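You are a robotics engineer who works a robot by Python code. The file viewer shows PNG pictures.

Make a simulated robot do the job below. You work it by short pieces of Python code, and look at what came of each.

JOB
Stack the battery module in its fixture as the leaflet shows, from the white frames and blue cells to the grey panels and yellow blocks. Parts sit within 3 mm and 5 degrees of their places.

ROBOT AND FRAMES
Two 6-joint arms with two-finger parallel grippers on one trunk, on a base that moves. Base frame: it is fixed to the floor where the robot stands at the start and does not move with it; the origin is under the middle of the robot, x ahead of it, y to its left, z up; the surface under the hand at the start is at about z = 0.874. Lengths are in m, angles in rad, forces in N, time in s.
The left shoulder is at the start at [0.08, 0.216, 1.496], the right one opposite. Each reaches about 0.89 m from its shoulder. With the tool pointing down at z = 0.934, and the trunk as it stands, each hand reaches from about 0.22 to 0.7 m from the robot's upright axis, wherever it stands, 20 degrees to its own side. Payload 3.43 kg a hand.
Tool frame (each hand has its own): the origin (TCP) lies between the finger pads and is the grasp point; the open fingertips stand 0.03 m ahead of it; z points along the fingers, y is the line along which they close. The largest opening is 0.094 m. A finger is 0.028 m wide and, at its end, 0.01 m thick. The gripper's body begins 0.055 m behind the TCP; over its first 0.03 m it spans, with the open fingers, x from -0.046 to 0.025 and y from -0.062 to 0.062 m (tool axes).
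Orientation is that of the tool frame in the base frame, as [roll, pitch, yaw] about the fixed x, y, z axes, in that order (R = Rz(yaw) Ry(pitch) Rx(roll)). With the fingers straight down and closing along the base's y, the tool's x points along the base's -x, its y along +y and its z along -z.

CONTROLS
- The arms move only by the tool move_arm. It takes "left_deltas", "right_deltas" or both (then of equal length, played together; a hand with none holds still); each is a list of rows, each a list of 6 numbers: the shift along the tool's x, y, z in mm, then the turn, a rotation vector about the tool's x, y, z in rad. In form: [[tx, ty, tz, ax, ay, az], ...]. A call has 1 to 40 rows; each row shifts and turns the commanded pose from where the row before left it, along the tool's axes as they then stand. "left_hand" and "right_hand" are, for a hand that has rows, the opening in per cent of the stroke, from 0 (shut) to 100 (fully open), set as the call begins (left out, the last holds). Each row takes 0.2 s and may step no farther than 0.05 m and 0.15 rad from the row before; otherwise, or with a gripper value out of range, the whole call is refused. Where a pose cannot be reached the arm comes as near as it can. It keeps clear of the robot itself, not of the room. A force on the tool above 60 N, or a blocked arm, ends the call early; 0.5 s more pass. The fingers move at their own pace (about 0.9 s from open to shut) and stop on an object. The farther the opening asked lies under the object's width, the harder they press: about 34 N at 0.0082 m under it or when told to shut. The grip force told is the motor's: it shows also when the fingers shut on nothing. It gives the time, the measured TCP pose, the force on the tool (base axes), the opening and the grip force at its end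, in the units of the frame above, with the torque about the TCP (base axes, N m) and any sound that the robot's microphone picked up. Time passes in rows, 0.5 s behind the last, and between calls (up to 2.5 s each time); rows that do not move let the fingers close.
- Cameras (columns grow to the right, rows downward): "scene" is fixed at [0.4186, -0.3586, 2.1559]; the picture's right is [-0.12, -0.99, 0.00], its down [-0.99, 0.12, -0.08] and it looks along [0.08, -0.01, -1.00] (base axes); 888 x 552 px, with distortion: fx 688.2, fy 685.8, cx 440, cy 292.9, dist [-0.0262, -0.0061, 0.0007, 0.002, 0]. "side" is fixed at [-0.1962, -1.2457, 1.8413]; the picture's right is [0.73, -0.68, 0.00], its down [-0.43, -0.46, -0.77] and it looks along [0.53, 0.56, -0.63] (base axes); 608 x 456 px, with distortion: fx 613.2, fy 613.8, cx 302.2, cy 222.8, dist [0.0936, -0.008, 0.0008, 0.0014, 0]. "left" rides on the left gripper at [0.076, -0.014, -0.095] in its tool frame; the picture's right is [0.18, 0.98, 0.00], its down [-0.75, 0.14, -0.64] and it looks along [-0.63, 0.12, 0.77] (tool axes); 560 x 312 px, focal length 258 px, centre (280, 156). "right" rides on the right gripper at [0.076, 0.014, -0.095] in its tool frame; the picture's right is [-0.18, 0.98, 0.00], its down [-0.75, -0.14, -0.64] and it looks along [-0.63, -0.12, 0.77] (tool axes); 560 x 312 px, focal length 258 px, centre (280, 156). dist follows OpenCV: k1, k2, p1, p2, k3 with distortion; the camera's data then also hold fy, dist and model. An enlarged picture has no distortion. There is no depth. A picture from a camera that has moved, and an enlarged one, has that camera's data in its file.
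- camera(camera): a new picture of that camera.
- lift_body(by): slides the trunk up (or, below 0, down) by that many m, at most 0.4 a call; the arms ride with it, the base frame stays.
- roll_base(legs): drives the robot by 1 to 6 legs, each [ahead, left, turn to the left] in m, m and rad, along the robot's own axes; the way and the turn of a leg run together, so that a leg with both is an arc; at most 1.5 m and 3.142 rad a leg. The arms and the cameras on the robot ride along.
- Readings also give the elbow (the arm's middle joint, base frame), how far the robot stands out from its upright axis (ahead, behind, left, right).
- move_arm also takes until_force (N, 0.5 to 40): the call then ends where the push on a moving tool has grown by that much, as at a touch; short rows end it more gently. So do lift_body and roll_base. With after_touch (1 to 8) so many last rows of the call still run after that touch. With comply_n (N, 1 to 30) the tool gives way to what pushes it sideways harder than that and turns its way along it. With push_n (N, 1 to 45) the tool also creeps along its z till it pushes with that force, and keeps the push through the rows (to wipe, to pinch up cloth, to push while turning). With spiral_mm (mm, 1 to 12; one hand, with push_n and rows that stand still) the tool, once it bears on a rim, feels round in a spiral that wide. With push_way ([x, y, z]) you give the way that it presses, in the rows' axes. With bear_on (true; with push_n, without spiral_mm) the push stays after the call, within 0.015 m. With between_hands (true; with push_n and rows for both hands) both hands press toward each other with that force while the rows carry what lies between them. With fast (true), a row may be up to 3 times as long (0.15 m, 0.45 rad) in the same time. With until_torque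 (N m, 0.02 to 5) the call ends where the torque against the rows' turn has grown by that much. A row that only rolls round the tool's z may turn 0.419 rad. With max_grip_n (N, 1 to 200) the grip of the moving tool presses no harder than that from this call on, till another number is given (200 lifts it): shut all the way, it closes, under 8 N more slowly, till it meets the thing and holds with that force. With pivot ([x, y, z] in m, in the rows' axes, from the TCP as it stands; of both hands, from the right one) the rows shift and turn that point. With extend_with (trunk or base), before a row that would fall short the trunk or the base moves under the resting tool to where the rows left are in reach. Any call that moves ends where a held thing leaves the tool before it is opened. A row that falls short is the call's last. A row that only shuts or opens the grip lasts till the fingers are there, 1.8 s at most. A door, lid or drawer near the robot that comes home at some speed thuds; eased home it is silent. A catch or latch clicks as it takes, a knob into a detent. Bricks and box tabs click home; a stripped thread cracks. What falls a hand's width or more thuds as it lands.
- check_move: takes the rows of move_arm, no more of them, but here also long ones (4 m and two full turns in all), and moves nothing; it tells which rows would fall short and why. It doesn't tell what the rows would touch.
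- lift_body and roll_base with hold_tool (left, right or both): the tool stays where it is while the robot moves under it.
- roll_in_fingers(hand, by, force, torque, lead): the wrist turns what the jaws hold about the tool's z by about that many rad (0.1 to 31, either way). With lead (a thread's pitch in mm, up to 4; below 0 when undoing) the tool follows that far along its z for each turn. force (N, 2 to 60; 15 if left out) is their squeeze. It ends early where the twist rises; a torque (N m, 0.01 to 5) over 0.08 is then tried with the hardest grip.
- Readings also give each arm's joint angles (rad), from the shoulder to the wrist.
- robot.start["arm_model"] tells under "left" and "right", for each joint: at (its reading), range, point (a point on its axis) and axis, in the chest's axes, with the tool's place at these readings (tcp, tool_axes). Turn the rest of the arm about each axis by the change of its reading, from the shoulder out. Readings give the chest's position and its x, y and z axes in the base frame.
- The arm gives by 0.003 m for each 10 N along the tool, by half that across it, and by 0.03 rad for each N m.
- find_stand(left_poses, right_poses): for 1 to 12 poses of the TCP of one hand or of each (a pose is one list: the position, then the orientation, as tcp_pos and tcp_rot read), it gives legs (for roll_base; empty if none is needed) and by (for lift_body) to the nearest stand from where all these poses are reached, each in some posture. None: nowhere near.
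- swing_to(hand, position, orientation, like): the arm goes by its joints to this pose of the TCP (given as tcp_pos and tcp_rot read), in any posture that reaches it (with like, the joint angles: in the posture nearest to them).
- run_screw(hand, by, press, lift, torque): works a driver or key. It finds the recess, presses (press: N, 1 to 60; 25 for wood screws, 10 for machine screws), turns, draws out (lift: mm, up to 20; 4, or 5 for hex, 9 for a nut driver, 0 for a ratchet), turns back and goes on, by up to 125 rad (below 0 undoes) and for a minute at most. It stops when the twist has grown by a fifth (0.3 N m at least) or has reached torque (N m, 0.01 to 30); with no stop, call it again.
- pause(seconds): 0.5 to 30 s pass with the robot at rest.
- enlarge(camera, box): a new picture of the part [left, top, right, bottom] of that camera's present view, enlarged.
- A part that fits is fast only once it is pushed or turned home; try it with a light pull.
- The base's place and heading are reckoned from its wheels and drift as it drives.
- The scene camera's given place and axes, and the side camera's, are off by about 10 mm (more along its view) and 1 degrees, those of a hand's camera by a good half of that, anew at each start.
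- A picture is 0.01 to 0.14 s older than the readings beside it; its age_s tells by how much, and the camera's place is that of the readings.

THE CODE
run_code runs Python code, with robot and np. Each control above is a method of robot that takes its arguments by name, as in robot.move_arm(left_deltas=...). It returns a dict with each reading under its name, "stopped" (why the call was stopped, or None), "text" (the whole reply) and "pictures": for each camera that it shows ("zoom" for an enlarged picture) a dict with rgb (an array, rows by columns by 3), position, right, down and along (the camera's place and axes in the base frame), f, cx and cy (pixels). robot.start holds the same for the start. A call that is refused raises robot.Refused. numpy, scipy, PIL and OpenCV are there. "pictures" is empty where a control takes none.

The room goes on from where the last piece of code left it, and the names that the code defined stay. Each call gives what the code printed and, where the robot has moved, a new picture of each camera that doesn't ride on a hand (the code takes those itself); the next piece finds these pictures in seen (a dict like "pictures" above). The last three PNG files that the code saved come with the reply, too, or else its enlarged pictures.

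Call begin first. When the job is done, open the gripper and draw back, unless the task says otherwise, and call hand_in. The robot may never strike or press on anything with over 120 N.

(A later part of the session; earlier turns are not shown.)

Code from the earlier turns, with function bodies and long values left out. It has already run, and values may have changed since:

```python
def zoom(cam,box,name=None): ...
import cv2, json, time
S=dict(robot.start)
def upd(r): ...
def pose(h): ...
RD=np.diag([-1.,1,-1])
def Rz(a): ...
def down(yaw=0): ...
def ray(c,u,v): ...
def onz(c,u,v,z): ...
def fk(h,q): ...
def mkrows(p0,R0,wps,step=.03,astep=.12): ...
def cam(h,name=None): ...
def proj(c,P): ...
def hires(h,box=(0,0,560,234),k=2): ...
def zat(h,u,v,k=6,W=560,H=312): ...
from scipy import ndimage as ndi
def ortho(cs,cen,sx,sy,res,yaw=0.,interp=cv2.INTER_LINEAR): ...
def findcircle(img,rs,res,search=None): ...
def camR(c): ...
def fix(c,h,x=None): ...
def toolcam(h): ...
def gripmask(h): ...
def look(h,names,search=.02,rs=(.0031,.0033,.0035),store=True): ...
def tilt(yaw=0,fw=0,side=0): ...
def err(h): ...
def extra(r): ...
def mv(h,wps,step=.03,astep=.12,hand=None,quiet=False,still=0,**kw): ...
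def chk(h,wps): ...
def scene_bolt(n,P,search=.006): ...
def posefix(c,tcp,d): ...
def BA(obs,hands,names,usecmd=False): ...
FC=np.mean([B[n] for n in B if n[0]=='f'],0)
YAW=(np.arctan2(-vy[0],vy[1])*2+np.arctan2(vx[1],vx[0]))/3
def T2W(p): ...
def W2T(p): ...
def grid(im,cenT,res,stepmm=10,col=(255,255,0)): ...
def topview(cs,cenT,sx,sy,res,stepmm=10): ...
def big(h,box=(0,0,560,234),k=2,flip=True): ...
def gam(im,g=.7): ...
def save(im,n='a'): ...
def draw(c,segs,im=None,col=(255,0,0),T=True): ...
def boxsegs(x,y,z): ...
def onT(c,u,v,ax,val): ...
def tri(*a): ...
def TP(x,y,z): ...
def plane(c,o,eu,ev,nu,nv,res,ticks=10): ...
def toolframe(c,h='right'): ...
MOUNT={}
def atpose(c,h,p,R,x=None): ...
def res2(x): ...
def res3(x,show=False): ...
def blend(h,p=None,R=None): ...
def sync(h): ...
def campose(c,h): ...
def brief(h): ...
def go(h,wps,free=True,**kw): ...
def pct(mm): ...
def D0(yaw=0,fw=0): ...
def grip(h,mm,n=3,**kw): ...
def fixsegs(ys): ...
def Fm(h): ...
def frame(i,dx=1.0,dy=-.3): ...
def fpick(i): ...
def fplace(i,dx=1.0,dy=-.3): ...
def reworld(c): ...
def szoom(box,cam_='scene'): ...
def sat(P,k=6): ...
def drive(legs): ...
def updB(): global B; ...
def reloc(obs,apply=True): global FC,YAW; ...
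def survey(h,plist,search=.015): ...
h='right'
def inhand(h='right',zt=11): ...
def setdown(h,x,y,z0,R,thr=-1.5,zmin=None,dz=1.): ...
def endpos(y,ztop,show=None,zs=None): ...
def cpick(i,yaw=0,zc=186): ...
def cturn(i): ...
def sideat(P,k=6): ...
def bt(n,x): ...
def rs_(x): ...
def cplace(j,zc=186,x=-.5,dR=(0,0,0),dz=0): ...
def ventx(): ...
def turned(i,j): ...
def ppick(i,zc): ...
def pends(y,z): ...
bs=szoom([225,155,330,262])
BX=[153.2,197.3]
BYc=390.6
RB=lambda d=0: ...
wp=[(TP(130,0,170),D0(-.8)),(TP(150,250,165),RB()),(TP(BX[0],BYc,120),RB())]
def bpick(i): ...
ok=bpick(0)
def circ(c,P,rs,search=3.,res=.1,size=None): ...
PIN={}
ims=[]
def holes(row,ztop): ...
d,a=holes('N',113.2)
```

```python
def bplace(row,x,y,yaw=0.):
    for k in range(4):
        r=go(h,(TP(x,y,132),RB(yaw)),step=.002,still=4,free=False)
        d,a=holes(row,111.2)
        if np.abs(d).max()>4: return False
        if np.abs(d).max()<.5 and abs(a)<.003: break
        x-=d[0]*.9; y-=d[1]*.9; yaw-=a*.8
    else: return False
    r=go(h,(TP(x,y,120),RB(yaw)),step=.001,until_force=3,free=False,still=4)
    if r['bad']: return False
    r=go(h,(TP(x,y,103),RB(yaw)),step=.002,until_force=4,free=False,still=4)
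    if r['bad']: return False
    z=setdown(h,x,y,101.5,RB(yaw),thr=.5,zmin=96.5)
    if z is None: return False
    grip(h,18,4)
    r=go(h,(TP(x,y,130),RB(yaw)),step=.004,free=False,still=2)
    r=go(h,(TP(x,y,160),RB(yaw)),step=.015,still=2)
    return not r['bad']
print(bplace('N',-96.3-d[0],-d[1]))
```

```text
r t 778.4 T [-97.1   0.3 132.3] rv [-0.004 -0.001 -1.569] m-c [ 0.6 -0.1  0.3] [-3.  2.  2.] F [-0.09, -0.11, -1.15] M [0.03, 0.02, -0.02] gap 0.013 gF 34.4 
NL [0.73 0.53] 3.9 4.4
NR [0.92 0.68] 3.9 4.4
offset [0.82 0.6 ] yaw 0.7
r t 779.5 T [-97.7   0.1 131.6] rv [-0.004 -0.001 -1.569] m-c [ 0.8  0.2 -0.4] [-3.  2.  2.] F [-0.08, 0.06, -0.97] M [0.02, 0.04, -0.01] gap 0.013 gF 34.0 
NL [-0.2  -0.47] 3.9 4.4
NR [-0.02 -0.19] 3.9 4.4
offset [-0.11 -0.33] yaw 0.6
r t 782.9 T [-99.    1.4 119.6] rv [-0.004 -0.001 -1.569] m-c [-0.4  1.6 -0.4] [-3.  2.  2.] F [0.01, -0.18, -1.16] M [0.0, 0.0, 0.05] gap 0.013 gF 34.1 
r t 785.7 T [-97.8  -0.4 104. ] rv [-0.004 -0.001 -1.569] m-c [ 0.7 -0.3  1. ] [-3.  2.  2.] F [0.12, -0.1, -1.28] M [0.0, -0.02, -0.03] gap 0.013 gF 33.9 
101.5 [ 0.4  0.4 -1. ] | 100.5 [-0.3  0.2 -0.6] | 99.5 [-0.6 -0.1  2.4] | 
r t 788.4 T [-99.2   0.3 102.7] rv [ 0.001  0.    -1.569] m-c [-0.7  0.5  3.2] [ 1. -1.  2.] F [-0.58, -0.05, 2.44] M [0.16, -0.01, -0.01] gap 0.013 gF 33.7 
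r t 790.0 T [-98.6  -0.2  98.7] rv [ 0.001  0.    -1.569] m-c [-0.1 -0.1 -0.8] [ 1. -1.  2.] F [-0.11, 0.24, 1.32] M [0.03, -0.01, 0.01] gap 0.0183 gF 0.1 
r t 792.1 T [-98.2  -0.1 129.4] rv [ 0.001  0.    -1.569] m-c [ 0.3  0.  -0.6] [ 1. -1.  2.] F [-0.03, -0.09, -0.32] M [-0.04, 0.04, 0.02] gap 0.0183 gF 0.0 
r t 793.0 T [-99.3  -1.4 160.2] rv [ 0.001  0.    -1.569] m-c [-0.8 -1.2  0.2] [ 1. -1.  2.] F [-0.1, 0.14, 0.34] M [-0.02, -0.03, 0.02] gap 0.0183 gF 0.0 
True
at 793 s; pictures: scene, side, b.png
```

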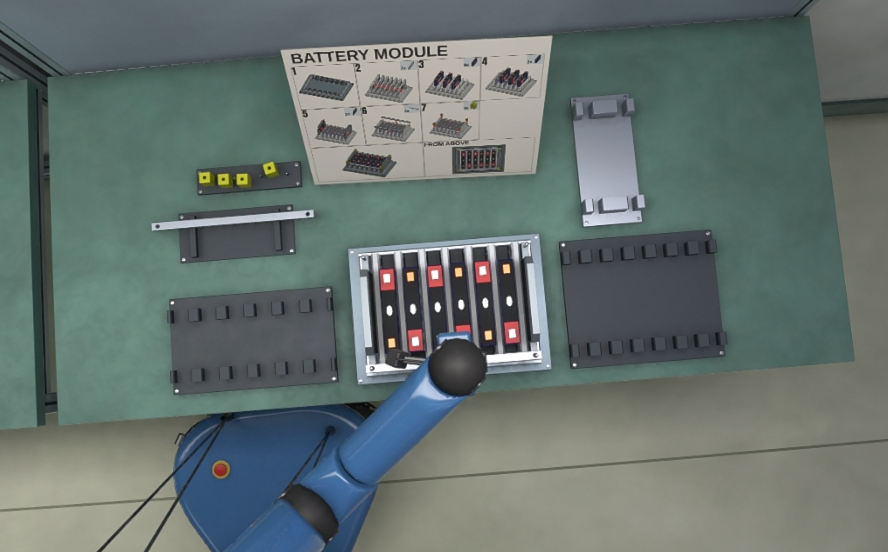

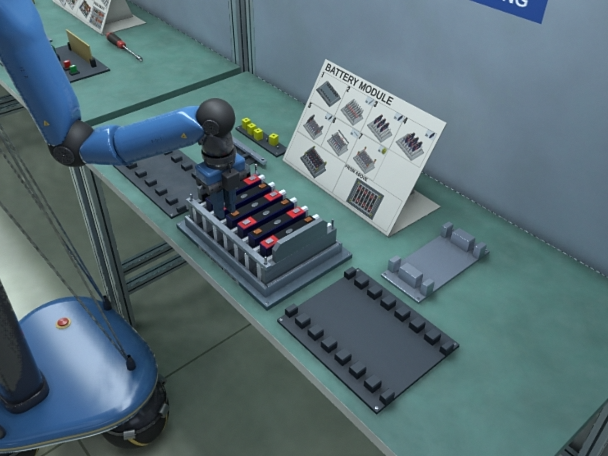

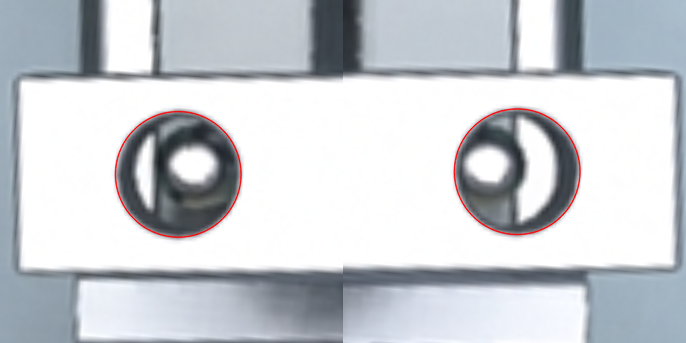

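```python
def lift(by):
    r=upd(robot.lift_body(by=by)); extra(r); r=upd(robot.pause(seconds=1.5)); extra(r); sync('left'); sync('right'); brief('right'); print(S['trunk travel left (down, up)'],S['chest position'],S['robot x, y, heading'])
wp=[(TP(-100,260,162),RB()),(TP(BX[1],BYc,165),RB())]
if chk(h,wp):
    go(h,wp,hand=pct(28),still=2)
    lift(-.04)
    if chk(h,[(TP(BX[1],BYc,33),RB()),(TP(BX[1],BYc,145),RB()),(TP(115,BYc-60,145),RB()),(TP(115,0,145),RB()),(TP(96,0,98),RB())]):
        for z in (110,80,60): go(h,(TP(BX[1],BYc,z),RB()),step=.012,still=3)
        v=big(h,(140,0,420,234),3)
        save(gam(plane(v,[BX[1]+35,470,12.5],[0,-1,0],[-1,0,0],240,70,.2)),'a')
        zoom('side',[165,150,365,310],'b')
```

```text
every row is in reach
r t 797.9 T [198.5 388.4 164.6] rv [ 0.001  0.    -1.569] m-c [ 1.1 -2.3 -0.4] [ 1. -1.  2.] F [0.22, 0.35, -0.11] M [-0.01, 0.03, -0.02] gap 0.0282 gF 0.2 
r t 800.5 T [199.6 389.9 124.2] rv [ 0.001  0.    -1.569] m-c [0. 0. 0.] [0. 0. 0.] F [0.17, -0.08, 0.25] M [-0.01, -0.02, -0.02] gap 0.0282 gF 0.0 
[-0.799, 0.041] [0.0801, 0.1237, 1.4677] [0.0798, 0.1218, 0.004]
every row is in reach
r t 801.6 T [195.9 390.8 110.6] rv [ 0.001  0.    -1.569] m-c [-1.4  0.3  0.6] [ 1. -1.  2.] F [0.09, -0.11, -0.4] M [-0.01, -0.01, 0.0] gap 0.0282 gF 0.1 
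r t 802.9 T [196.7 391.6  78.8] rv [ 0.001  0.    -1.569] m-c [-0.6  1.  -1.2] [ 1. -1.  2.] F [0.0, 0.27, -0.2] M [0.03, 0.05, 0.0] gap 0.0282 gF 0.2 
r t 804.0 T [197.3 390.1  60. ] rv [ 0.001  0.    -1.569] m-c [ 0.  -0.5 -0. ] [ 1. -1.  2.] F [0.08, -0.22, -0.21] M [-0.04, 0.02, 0.01] gap 0.0282 gF 0.1
at 804 s; pictures: scene, side, a.png, b.png
```

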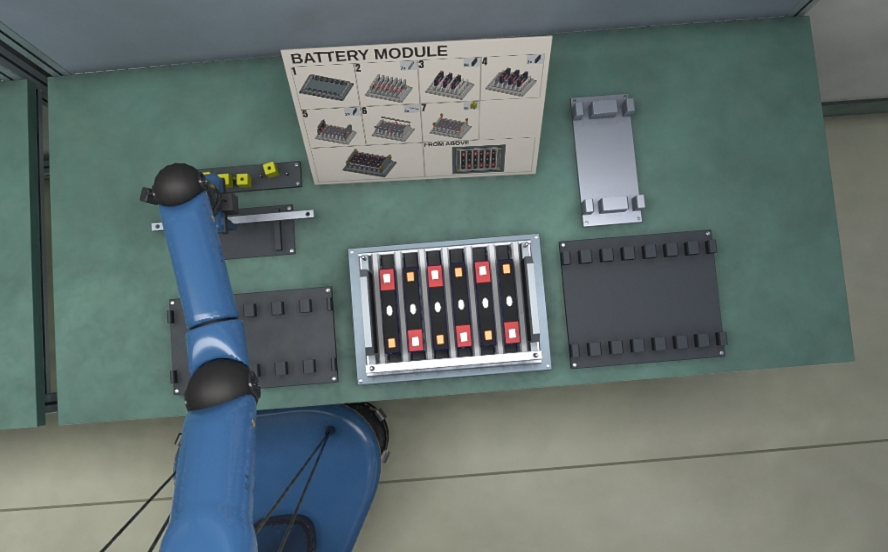

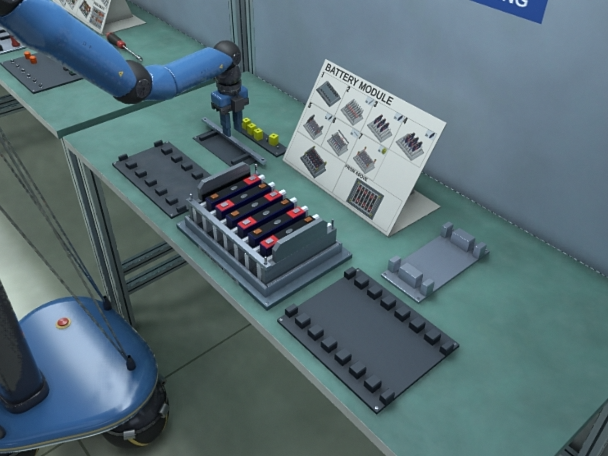

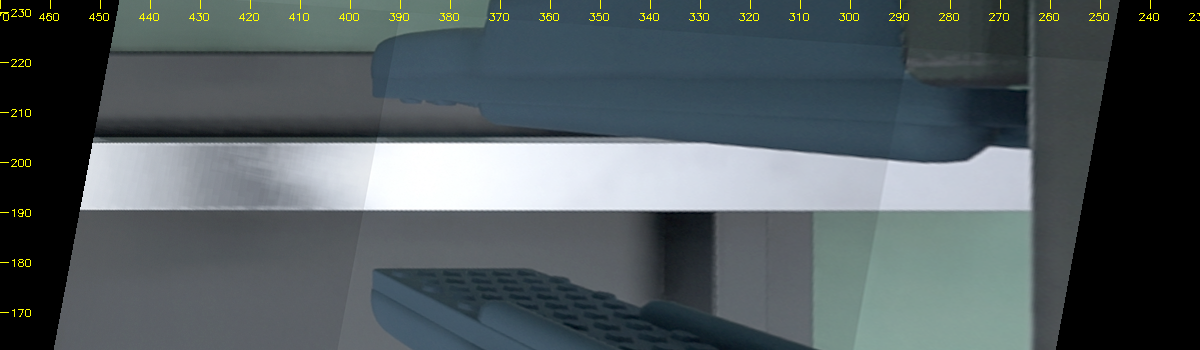

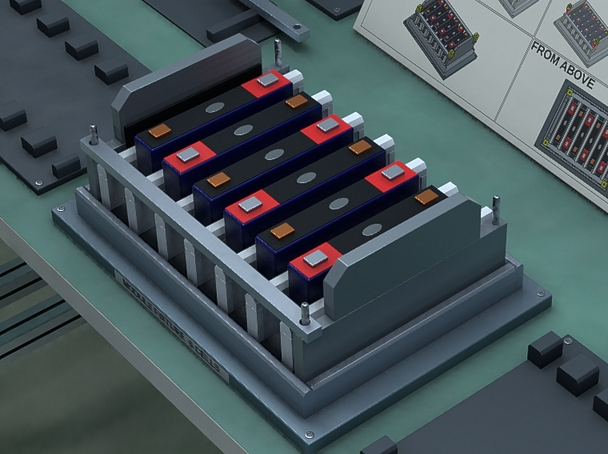

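```python
ok=bpick(1); print(ok)
if ok:
    r=go(h,[(TP(BX[1],BYc,145),RB()),(TP(120,BYc-40,145),RB()),(TP(120,0,145),RB())],step=.02,still=3)
    if not r['bad']:
        r=go(h,[(TP(95.7,0,143),RB()),(TP(95.7,0,134),RB())],step=.004,still=4)
        d,a=holes('F',113.2)
```

```text
r t 805.3 T [196.3 389.8  51.2] rv [ 0.001  0.    -1.569] m-c [-1.  -0.8  1.2] [ 1. -1.  2.] F [0.12, -0.12, -0.4] M [0.03, -0.03, 0.0] gap 0.0282 gF 0.1 
r t 807.3 T [197.3 389.5  35. ] rv [ 0.001  0.    -1.569] m-c [-0.1 -1.1  0.7] [ 1. -1.  2.] F [-0.35, 0.04, -0.01] M [0.01, -0.03, 0.03] gap 0.0282 gF 0.1 
r t 808.9 T [197.4 389.6  34.5] rv [ 0.001  0.    -1.569] m-c [ 0.1 -0.8  0.1] [ 1. -1.  1.] F [-0.18, 0.01, -0.08] M [0.02, -0.02, 0.01] gap 0.0127 gF 33.8 
r t 811.2 T [197.9 389.3  49.1] rv [ 0.001  0.    -1.569] m-c [ 0.5 -1.3 -0.9] [ 1. -1.  2.] F [-0.03, -0.2, -0.87] M [-0.01, -0.01, 0.03] gap 0.0127 gF 34.5 
True
r t 817.5 T [118.7  -0.4 146.5] rv [-0.005 -0.003 -1.576] m-c [-1.3 -0.3  1.5] [-5.  2. -5.] F [-0.14, -0.04, -1.34] M [-0.02, -0.04, 0.0] gap 0.0127 gF 34.2 
r t 820.4 T [ 93.7  -1.7 134.4] rv [-0.005 -0.003 -1.578] m-c [-2.1 -1.6  0.4] [-5.  2. -7.] F [-0.17, 0.0, -0.84] M [0.01, 0.0, 0.01] gap 0.0127 gF 33.8 
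FL [ 0.97 -2.  ] 3.9 4.4
FR [-0.79 -1.34] 3.9 4.4
offset [ 0.09 -1.67] yaw -6.2
at 820 s; pictures: scene, side, b.png
```

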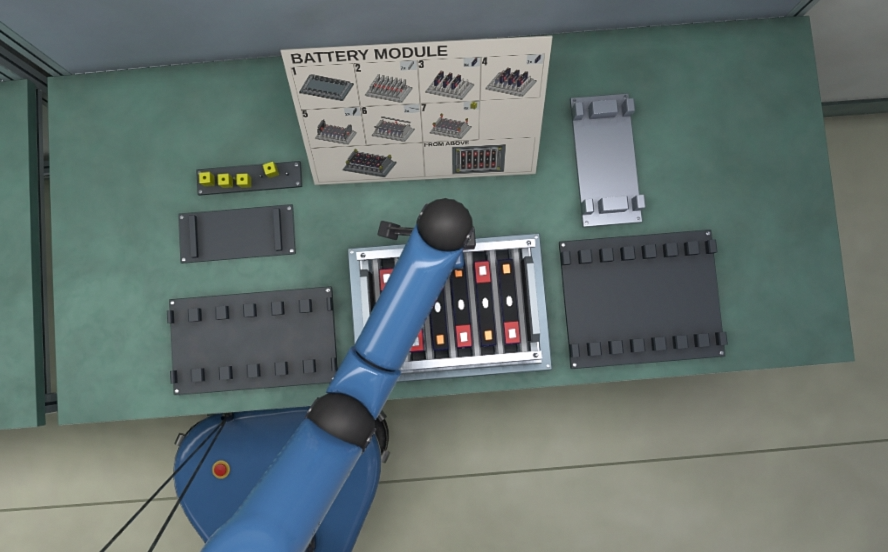

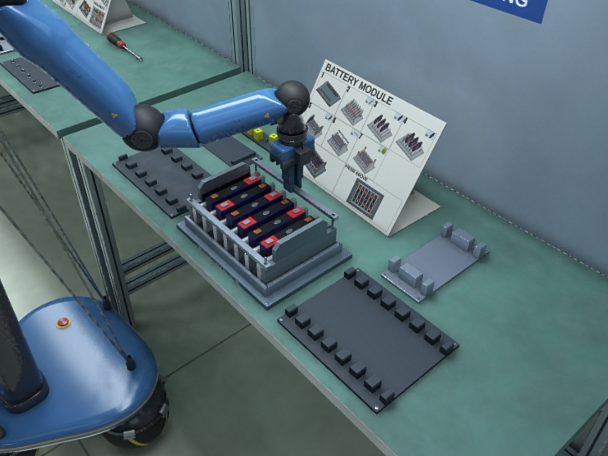

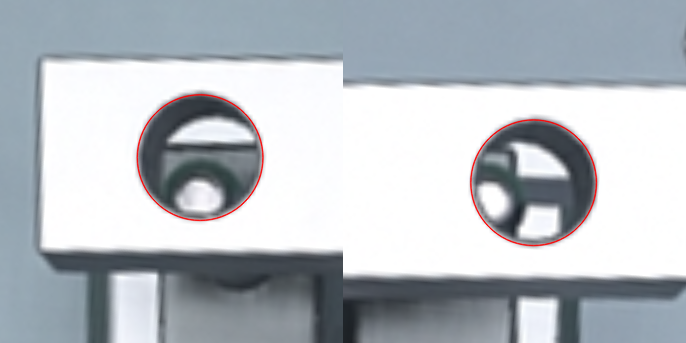

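```python
def bplace(row,x,y,yaw=0.,dz=0):
    for k in range(5):
        r=go(h,(TP(x,y,132.5+dz),RB(yaw)),step=.002,still=4,free=False)
        d,a=holes(row,110.7)
        if np.abs(d).max()>4: return False
        if np.abs(d).max()<.5 and abs(a)<.003: break
        x-=d[0]*.9; y-=d[1]*.9; yaw-=a*.7
    else: return False
    r=go(h,(TP(x,y,120+dz),RB(yaw)),step=.001,until_force=3,free=False,still=4)
    if r['bad']: return False
    r=go(h,(TP(x,y,103+dz),RB(yaw)),step=.002,until_force=4,free=False,still=4)
    if r['bad']: return False
    z=setdown(h,x,y,101.5+dz,RB(yaw),thr=.5,zmin=96.5)
    if z is None: return False
    grip(h,18,4)
    r=go(h,(TP(x,y,130),RB(yaw)),step=.004,free=False,still=2)
    r=go(h,(TP(x+20,y,155),RB(yaw)),step=.015,still=2)
    return not r['bad']
print(bplace('F',95.7-d[0],-d[1]*.9,-a*.7,1.2))
```

```text
r t 821.5 T [ 94.5   1.7 133.5] rv [-0.006 -0.003 -1.57 ] m-c [-1.1  0.3 -0.2] [-6.  2. -4.] F [0.28, 0.34, -0.76] M [0.01, -0.01, 0.0] gap 0.0127 gF 33.9 
FL [0.27 0.16] 3.9 4.4
FR [0.91 0.31] 3.9 4.4
offset [0.59 0.23] yaw 2.3
r t 822.6 T [ 93.8   2.2 133.3] rv [-0.006 -0.003 -1.57 ] m-c [-1.3  1.  -0.4] [-6.  2. -2.] F [-0.16, 0.09, -0.99] M [-0.01, 0.0, -0.01] gap 0.0127 gF 33.3 
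FL [-0.13  0.95] 3.9 4.4
FR [0.65 1.21] 3.9 4.4
offset [0.26 1.08] yaw 2.7
r t 823.7 T [ 94.    1.2 133.3] rv [-0.006 -0.003 -1.57 ] m-c [-0.8  0.9 -0.4] [-6.  2. -0.] F [-0.2, -0.2, -0.94] M [-0.02, -0.01, 0.02] gap 0.0127 gF 33.7 
FL [ 0.09 -0.02] 3.9 4.4
FR [0.73 0.11] 3.9 4.4
offset [0.41 0.05] yaw 2.2
r t 827.3 T [ 93.   -0.3 119.6] rv [-0.006 -0.003 -1.57 ] m-c [-1.9 -0.6 -1.6] [-6.  2. -0.] F [0.21, -0.1, -0.94] M [0.01, 0.0, -0.01] gap 0.0127 gF 34.4 
r t 830.1 T [ 94.1  -1.  103.6] rv [-0.006 -0.003 -1.57 ] m-c [-0.8 -1.3 -0.6] [-6.  2. -0.] F [0.03, 0.11, -1.19] M [0.01, -0.01, 0.0] gap 0.0127 gF 33.7 
102.7 [ 0.3  0.1 -0.6] | 101.7 [-0.   0.3  0.4] | 100.7 [-0.1 -0.5  2.7] | 
r t 832.8 T [ 93.7  -0.9 102.3] rv [ 0.002  0.001 -1.567] m-c [-1.2 -1.2  1.6] [ 2. -1.  3.] F [-0.16, -0.54, 2.68] M [0.2, 0.03, -0.04] gap 0.0127 gF 33.8 
r t 835.0 T [ 94.1  -0.6 102.5] rv [-0.004 -0.001 -1.569] m-c [-0.8 -0.9  1.8] [-3.  2.  1.] F [0.13, -0.01, 0.04] M [-0.01, -0.02, 0.05] gap 0.0182 gF 0.1 
r t 837.1 T [ 94.6   0.6 129.8] rv [-0.004 -0.001 -1.569] m-c [-0.2  0.3 -0.2] [-3.  2.  1.] F [-0.02, -0.3, -0.08] M [0.0, -0.04, -0.02] gap 0.0182 gF 0.1 
r t 838.2 T [113.    0.2 154. ] rv [-0.004 -0.001 -1.569] m-c [-1.9 -0.1 -1. ] [-3.  2.  1.] F [-0.07, -0.11, 0.16] M [-0.03, 0.0, 0.02] gap 0.0182 gF 0.0 
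True
at 838 s; pictures: scene, side, b.png
```

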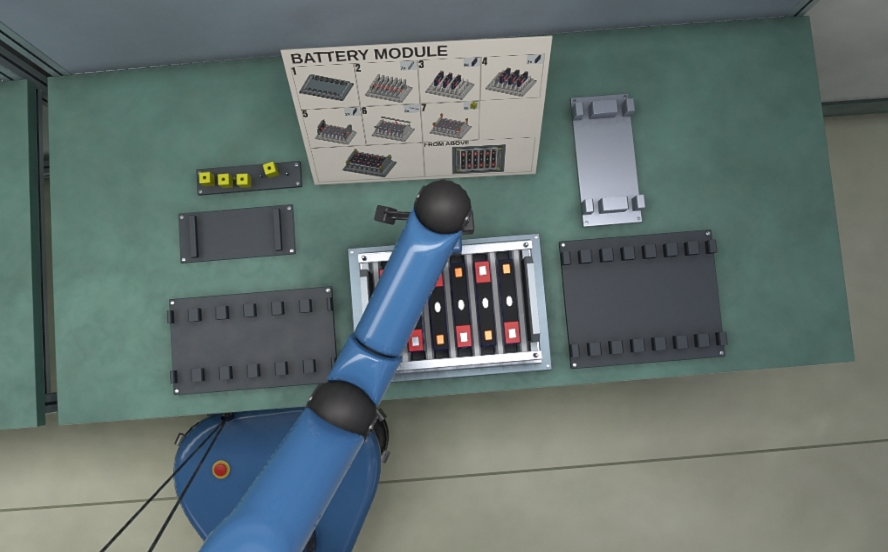

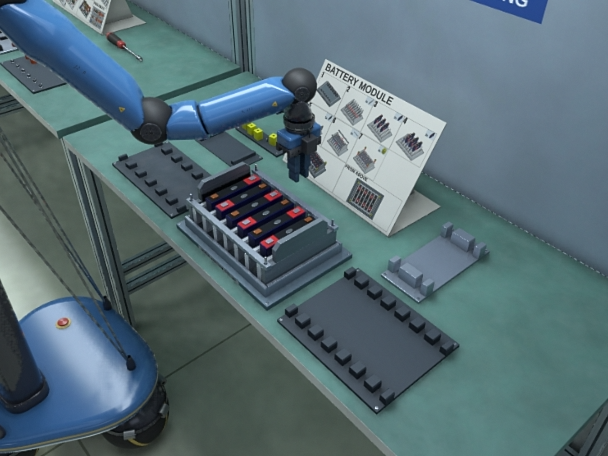

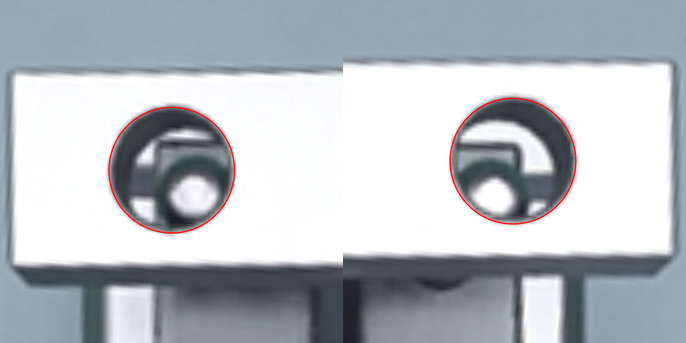

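```python
wp=[(TP(150,0,155),RB()),(TP(170,230,155),D0(-.5)),(TP(150,330,150),D0())]
if chk(h,wp): go(h,wp,still=2)
ims=[]
for n in PIN:
    Q,s_,r_,im=circ(sat(PIN[n]),PIN[n],(1.5,1.7,1.9),2.,.07,24); PIN[n]=Q; ims.append(im); print(n,Q.round(2),round(s_,1),r_)
save(np.hstack(ims),'a')
zoom('side',[165,150,365,310],'b')
KB=[]
ims=[]
for (x,y) in [(279.9,435.2),(273.9,400.5),(271,365),(287.4,312.9)]:
    c=bs
    Q,s_,r_,im=circ(c,(x,y,22.5),(3.3,3.5,3.7),2.,.1,34)
    im0=plane(c,[Q[0]+17,Q[1]+17,22.5],[0,-1,0],[-1,0,0],34,34,.1,ticks=0).astype(float)
    m=((im0[...,0]>170)&(im0[...,2]<110)).astype(np.uint8); m=ndi.binary_fill_holes(m); lab,_=ndi.label(m); m=(lab==lab[170,170]).astype(np.uint8)
    rect=cv2.minAreaRect(cv2.findNonZero(m)); ang=-((rect[2]+45)%90-45)
    print(Q.round(2),r_,np.array(rect[0]).round(1),np.array(rect[1]).round(1),round(ang,1)); KB.append((Q[0],Q[1],np.radians(ang))); ims.append(im)
save(np.hstack(ims),'c')
```

```text
every row is in reach
r t 842.1 T [150.2 329.1 149.6] rv [-0.003  0.003 -0.001] m-c [ 0.2 -0.9 -0.4] [-2.  3. -1.] F [0.3, 0.32, 0.23] M [0.02, 0.0, 0.03] gap 0.0182 gF 0.1 
NL [-96.45 141.69  97.3 ] 3.8 1.9
NR [ -96.38 -142.08   97.3 ] 3.8 1.9
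FL [ 95.74 141.72  97.3 ] 3.6 1.7
FR [  95.7  -141.96   97.3 ] 3.6 1.7
[280.81 433.49  22.5 ] 3.3 [180.5 162.5] [193. 193.] -0.0
[274.81 398.79  22.5 ] 3.3 [185.5 165.7] [193.3 193.6] -0.7
[271.71 363.19  22.5 ] 3.3 [182.5 162.7] [192.8 193.5] -2.7
[288.31 311.19  22.5 ] 3.7 [183.2 162.5] [194.1 193.4] 13.0
at 842 s; pictures: scene, side, a.png, b.png, c.png
```

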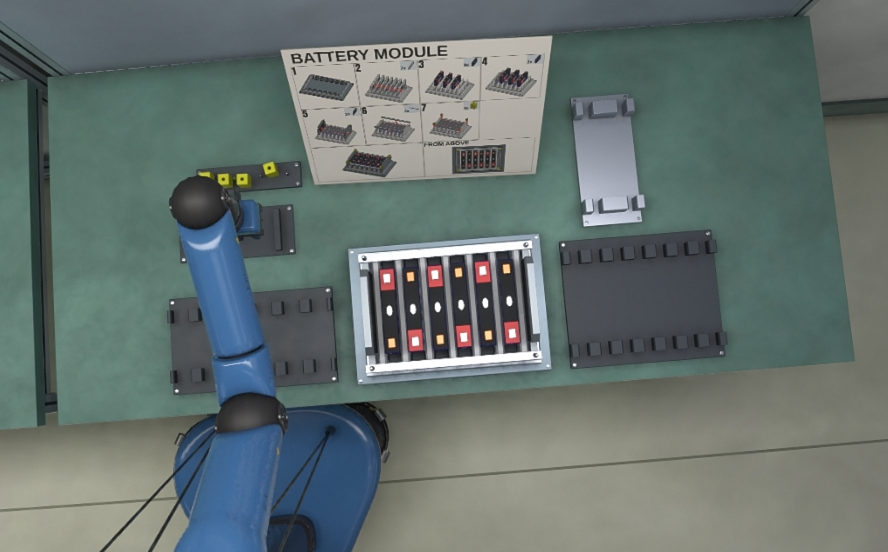

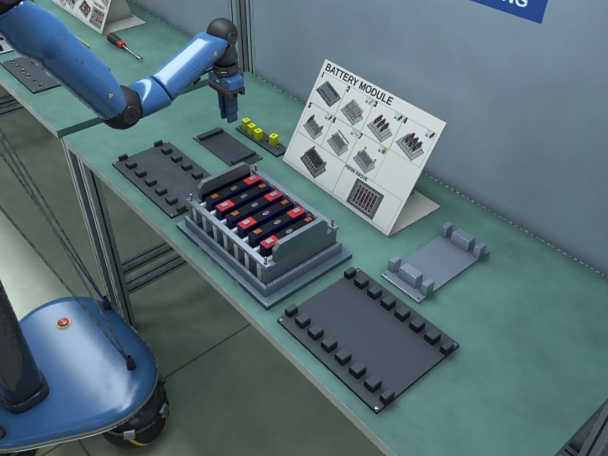

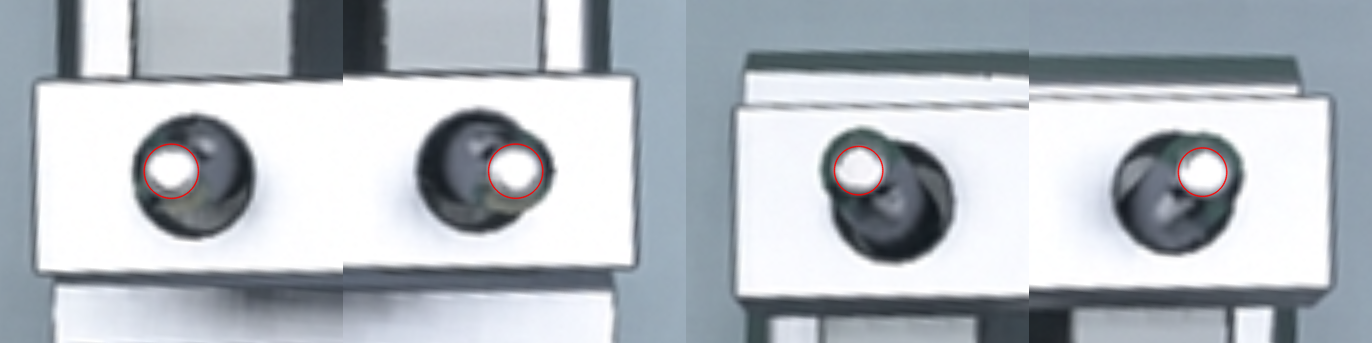

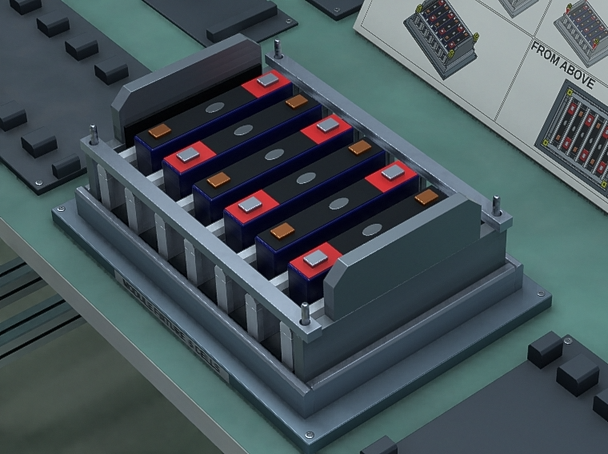

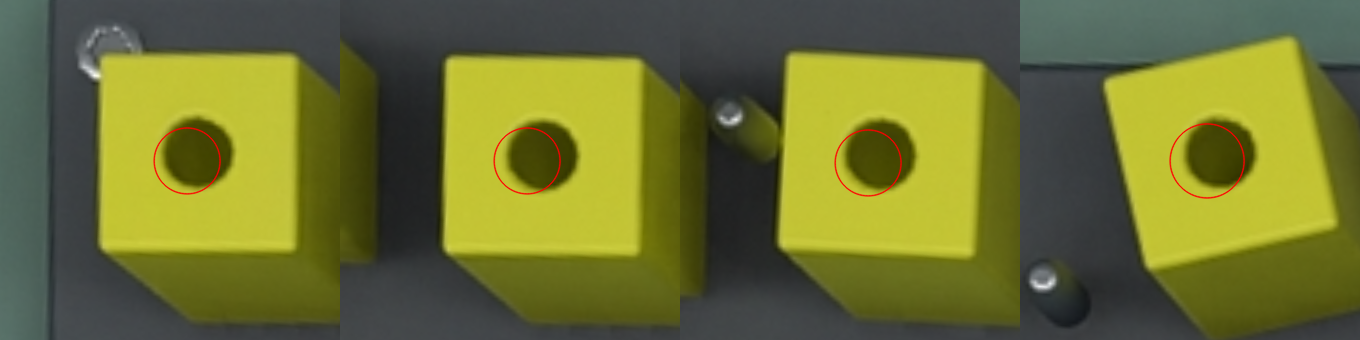

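```python
KB=[(280.3,435.6,0.),(274.1,400.4,np.radians(-.7)),(271.3,365.1,np.radians(-2.7)),(287.9,313.0,np.radians(13))]
def trunk(z):
    by=z-S['chest position'][2]
    if abs(by)>.003: lift(by)
STAGE=(230,350)
def kapproach(i):
    x,y,a=KB[i]
    trunk(1.49)
    r=go(h,(TP(STAGE[0],STAGE[1],225),D0()),hand=pct(25.5),still=2,quiet=True)
    if r['bad']: return False
    trunk(1.34)
    wp=[(TP(x,y,75),D0(a)),(TP(x,y,36),D0(a))]
    if not chk(h,wp): return False
    r=go(h,wp[0],step=.012,still=3)
    for z in (66,60): r=go(h,(TP(x,y,z),D0(a)),step=.004,still=3)
    return not r['bad']
def kview(i):
    x,y,a=KB[i]; c0=cam(h); u,v=proj(fix(c0,h),TP(x,y,22.5)); raw=zat(h,u,v,4); c=fix(raw,h)
    Q,s_,r_,im=circ(c,(x,y,22.5),(3.3,3.5,3.7),4.,.1,50); p=W2T(campose(raw,h)[0])*1000
    print('hole',Q.round(2),round(s_,1),'tcp',p.round(2),'hole-tcp',(Q-p).round(2)); save(gam(im),'a'); return (Q-p),s_
if kapproach(3): print(kview(3))
```

```text
r t 844.6 T [150.2 330.8 171.7] rv [-0.003  0.003 -0.001] m-c [0. 0. 0.] [0. 0. 0.] F [0.0, -0.01, -0.13] M [0.05, 0.0, -0.03] gap 0.0182 gF 0.1 
[-0.822, 0.018] [0.0778, 0.1243, 1.4885] [0.0798, 0.1218, 0.004]
r t 849.8 T [229.7 351.3  76.7] rv [ 0.005 -0.002 -0.   ] m-c [0. 0. 0.] [0. 0. 0.] F [-0.21, 0.1, 0.21] M [0.02, -0.01, -0.02] gap 0.0252 gF 0.1 
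[-0.673, 0.167] [0.0784, 0.1243, 1.3427] [0.0798, 0.1218, 0.004]
every row is in reach
r t 851.6 T [287.6 311.2  77.2] rv [-0.002  0.003  0.231] m-c [-0.4 -1.8  2.2] [-2.  3.  4.] F [-0.03, -0.14, -0.12] M [0.04, -0.03, -0.01] gap 0.0252 gF 0.2 
r t 852.9 T [288.6 312.5  66.2] rv [-0.002  0.003  0.231] m-c [ 0.7 -0.5  0.2] [-2.  3.  4.] F [-0.2, -0.19, 0.1] M [-0.03, 0.02, -0.01] gap 0.0252 gF 0.1 
r t 854.0 T [289.3 310.9  62. ] rv [-0.002  0.003  0.231] m-c [ 1.3 -2.1  2. ] [-2.  3.  4.] F [-0.17, 0.07, 0.13] M [0.07, 0.02, -0.01] gap 0.0252 gF 0.1 
hole [286.62 313.19  22.5 ] 2.1 tcp [289.53 312.87  59.94] hole-tcp [ -2.9    0.32 -37.44]
(array([ -2.9021,   0.3153, -37.4428]), np.float64(2.1009726808433045))
at 854 s; pictures: scene, side, a.png
```

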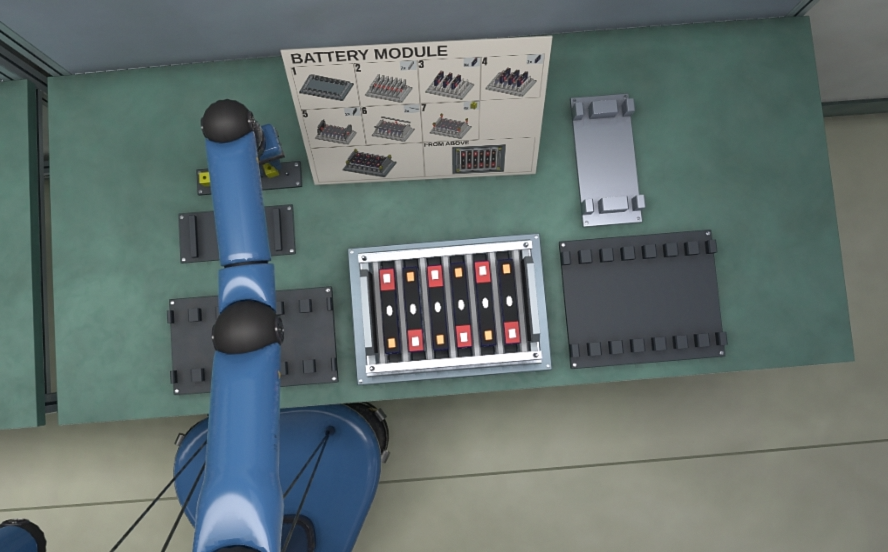

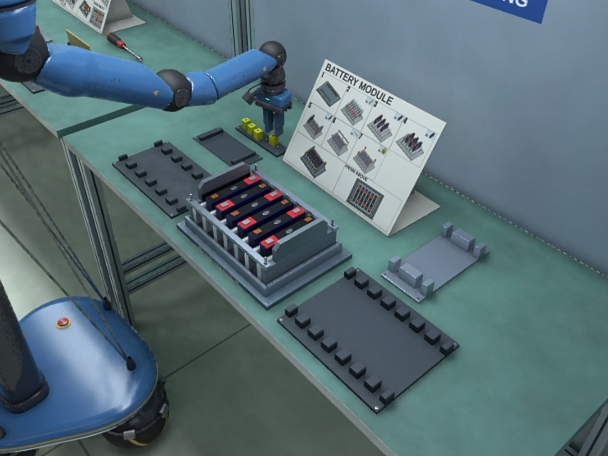

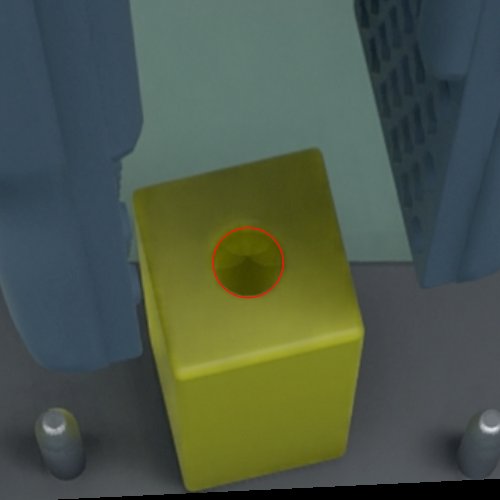

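```python
def kgrab(i,dx,dy):
    x,y,a=KB[i]; x+=dx; y+=dy
    r=go(h,(TP(x,y,57),D0(a)),step=.003,still=3)
    r=go(h,(TP(x,y,37),D0(a)),step=.002,until_force=4,still=3)
    if r['bad']: return False
    grip(h,0,5,max_grip_n=25)
    if not .017<S[h+'_finger_gap']<.021: return False
    r=go(h,(TP(x,y,52),D0(a)),step=.002,free=False,still=3,until_force=10)
    if r['bad']: return False
    r=go(h,(TP(x,y,78),D0(a)),step=.008,still=2,quiet=True)
    r=go(h,(TP(STAGE[0]+20,STAGE[1],78),D0()),step=.015,still=3)
    return not r['bad']
def khand(zt=14.5,name='a'):
    mp,mR=MOUNT[h]; c0=atpose(cam(h),h,FC,Rz(YAW)@RD); u,v=proj(c0,TP(-3,0,-24))
    c=atpose(zat(h,u,v,3.3),h,FC,Rz(YAW)@RD)
    Q,s_,r_,im=circ(c,(0,0,-zt),(3.3,3.5,3.7),4.,.08,40)
    b=plane(c,[Q[0]-9.7,20,-5],[0,-1,0],[0,0,-1],40,40,.08,ticks=5)
    print('in hand',Q.round(2),round(s_,1),r_); save(gam(np.hstack([im,b])),name); return Q,s_
if kgrab(3,-2.2,.4): khand()
```

```text
r t 855.1 T [284.6 312.1  56.7] rv [-0.003 -0.004  0.221] m-c [-1.1 -1.2 -0.3] [-3. -5. -6.] F [0.06, 0.21, -0.25] M [0.0, -0.01, 0.01] gap 0.0252 gF 0.1 
r t 857.9 T [284.7 313.1  36.6] rv [-0.003 -0.004  0.221] m-c [-1.  -0.2 -0.4] [-3. -5. -6.] F [0.05, 0.3, -0.09] M [0.03, 0.0, -0.02] gap 0.0252 gF 0.0 
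r t 859.9 T [284.3 313.4  36.4] rv [ 0.003 -0.005  0.23 ] m-c [-1.3  0.1 -0.6] [ 4. -4.  4.] F [0.16, -0.04, -0.06] M [0.01, 0.01, -0.03] gap 0.0193 gF 19.6 
r t 862.3 T [286.2 312.7  51.3] rv [ 0.003 -0.005  0.23 ] m-c [ 0.5 -0.7 -0.7] [ 3. -4.  3.] F [0.24, 0.24, 0.17] M [0.03, -0.02, -0.02] gap 0.0193 gF 19.5 
r t 865.3 T [250.8 349.1  77.7] rv [-0.001 -0.004 -0.004] m-c [ 0.7 -1.  -0.3] [-1. -4. -4.] F [-0.02, 0.09, -0.45] M [0.0, -0.03, -0.01] gap 0.0193 gF 19.0 
in hand [  0.58   0.42 -14.5 ] 0.7 3.3
at 865 s; pictures: scene, side, a.png
```

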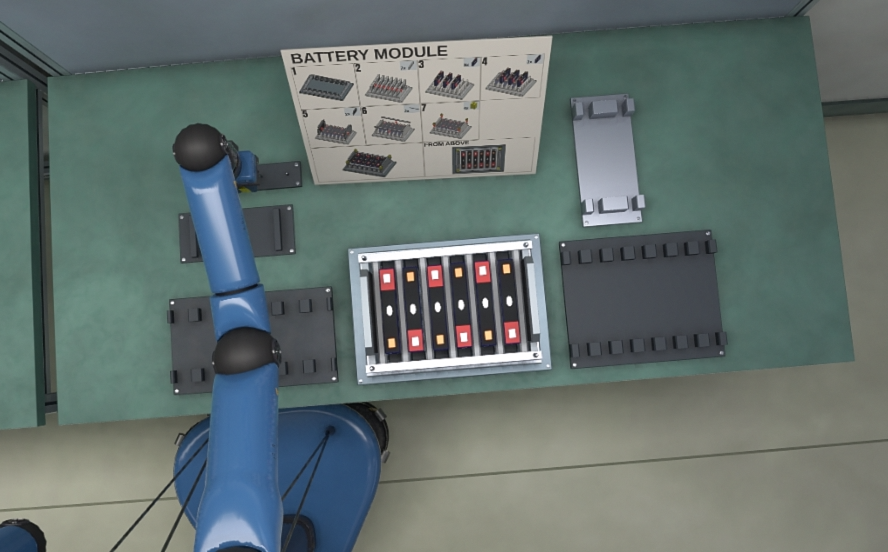

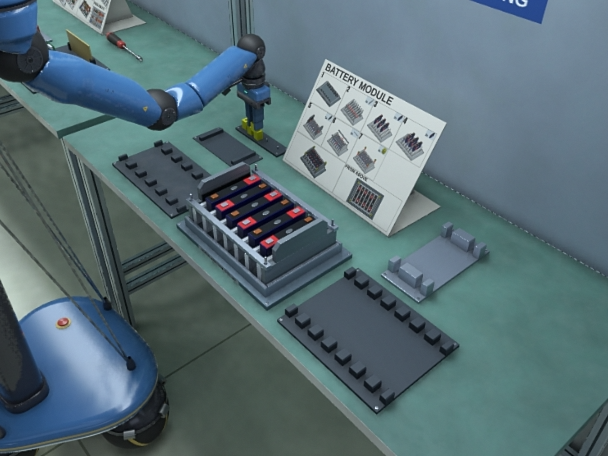

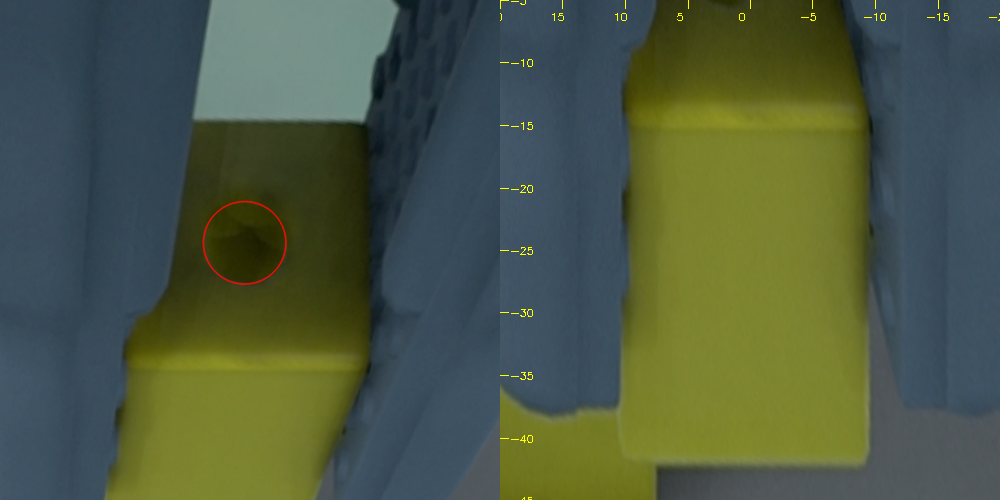

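```python
def kcheck(n,ztcp,xin=0.):
    """block against pin: side camera (across its view) and hand camera"""
    p=PIN[n]; c=sideat((p[0],p[1],100),6); o=W2T(c['position'])*1000; d=p[:2]-o[:2]; d/=np.linalg.norm(d); e=np.array([d[1],-d[0],0])
    a=plane(c,np.array([p[0],p[1],130])-25*e,e,[0,0,-1],50,60,.1,ticks=0)
    cv2.line(a,(250,0),(250,40),(255,0,0),1); cv2.line(a,(250,560),(250,600),(255,0,0),1)
    c0=cam(h); u,v=proj(fix(c0,h),TP(p[0],p[1],100)); raw=zat(h,u,v,3.3); ch=fix(raw,h); pt=W2T(campose(raw,h)[0])*1000
    b=plane(ch,[p[0],p[1]+25,130],[0,-1,0],[0,0,-1],50,60,.1,ticks=5)
    save(gam(np.hstack([a,b])),'a'); print('tcp(cam)',pt.round(2),'e',e.round(3)); return c,ch,pt,e,a
trunk(1.47)
n='FR'; x,y=PIN[n][0]-1.5,PIN[n][1]
wp=[(TP(130,220,152),D0()),(TP(100,80,152),D0()),(TP(x,y,152),D0())]
if chk(h,wp+[(TP(x,y,118),D0())]):
    go(h,(TP(200,300,160),D0()),still=3)
    go(h,wp,step=.02,still=3)
    go(h,(TP(x,y,148),D0()),step=.003,still=3)
    go(h,(TP(x,y,144),D0()),step=.002,still=3)
    out=kcheck(n,144)
```

```text
r t 868.9 T [250.6 350.5 205.1] rv [-0.001 -0.004 -0.004] m-c [0. 0. 0.] [0. 0. 0.] F [0.23, 0.07, -0.23] M [0.01, 0.02, 0.01] gap 0.0193 gF 19.4 
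[-0.8, 0.04] [0.0796, 0.1249, 1.4658] [0.0798, 0.1218, 0.004]
every row is in reach
r t 870.2 T [199.3 300.9 158.9] rv [0.002 0.004 0.004] m-c [-0.7  0.9 -1.1] [2. 4. 4.] F [0.32, -0.02, -0.26] M [-0.01, -0.04, -0.01] gap 0.0193 gF 19.2 
r t 876.1 T [  94.1 -143.1  152.4] rv [0.002 0.002 0.004] m-c [-0.2 -1.1  0.4] [2. 2. 4.] F [0.0, -0.68, -0.19] M [0.0, -0.04, -0.02] gap 0.0193 gF 19.1 
r t 877.2 T [  96.7 -140.6  149.4] rv [0.002 0.004 0.004] m-c [2.5 1.3 1.4] [2. 4. 4.] F [0.07, -0.04, 0.17] M [-0.02, -0.04, -0.01] gap 0.0193 gF 19.2 
r t 878.5 T [  94.9 -142.   144.5] rv [0.002 0.002 0.004] m-c [ 0.7 -0.   0.5] [2. 2. 4.] F [0.06, -0.01, -0.12] M [-0.01, -0.03, -0.01] gap 0.0193 gF 19.2 
tcp(cam) [  95.88 -142.06  144.46] e [ 0.707 -0.707  0.   ]
at 879 s; pictures: scene, side, a.png
```

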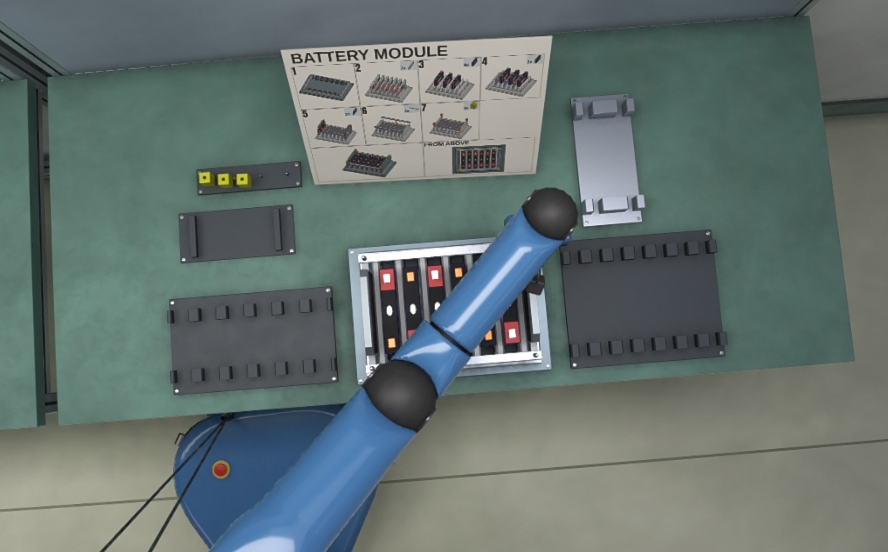

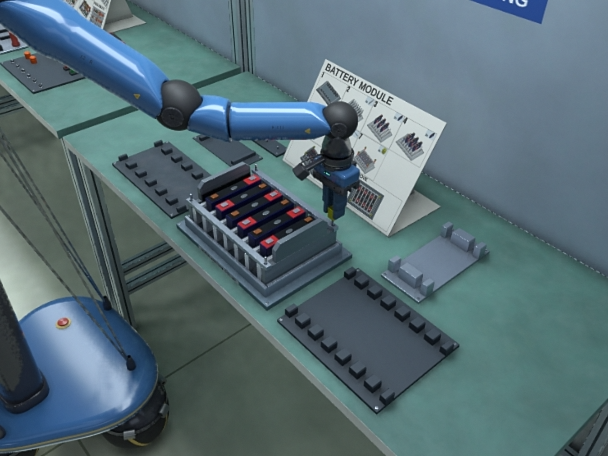

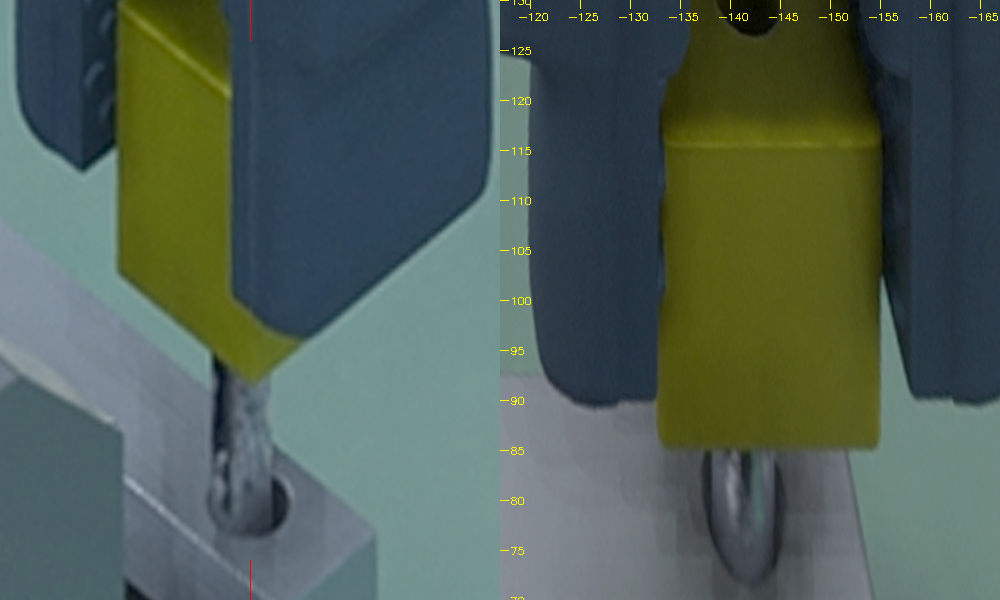

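```python
x-=1.0; y+=.2
go(h,(TP(x,y,143),D0()),step=.002,still=3,free=False)
r=go(h,(TP(x,y,132),D0()),step=.0008,until_force=4,still=4,free=False)
out=kcheck(n,132)
```

```text
r t 879.4 T [  92.8 -142.7  141.8] rv [ 0.001 -0.003 -0.001] m-c [-0.4 -0.9 -1.2] [ 0. -3. -1.] F [-0.01, -0.04, -0.19] M [-0.03, -0.05, 0.0] gap 0.0193 gF 19.2 
r t 883.2 T [  93.9 -142.5  131.8] rv [ 0.001 -0.003 -0.001] m-c [ 0.7 -0.8 -0.2] [ 0. -3. -1.] F [-0.86, 0.4, 0.44] M [0.04, 0.0, 0.06] gap 0.0193 gF 19.7 
tcp(cam) [  94.74 -141.87  132.68] e [ 0.707 -0.707  0.   ]
at 883 s; pictures: scene, side, a.png
```

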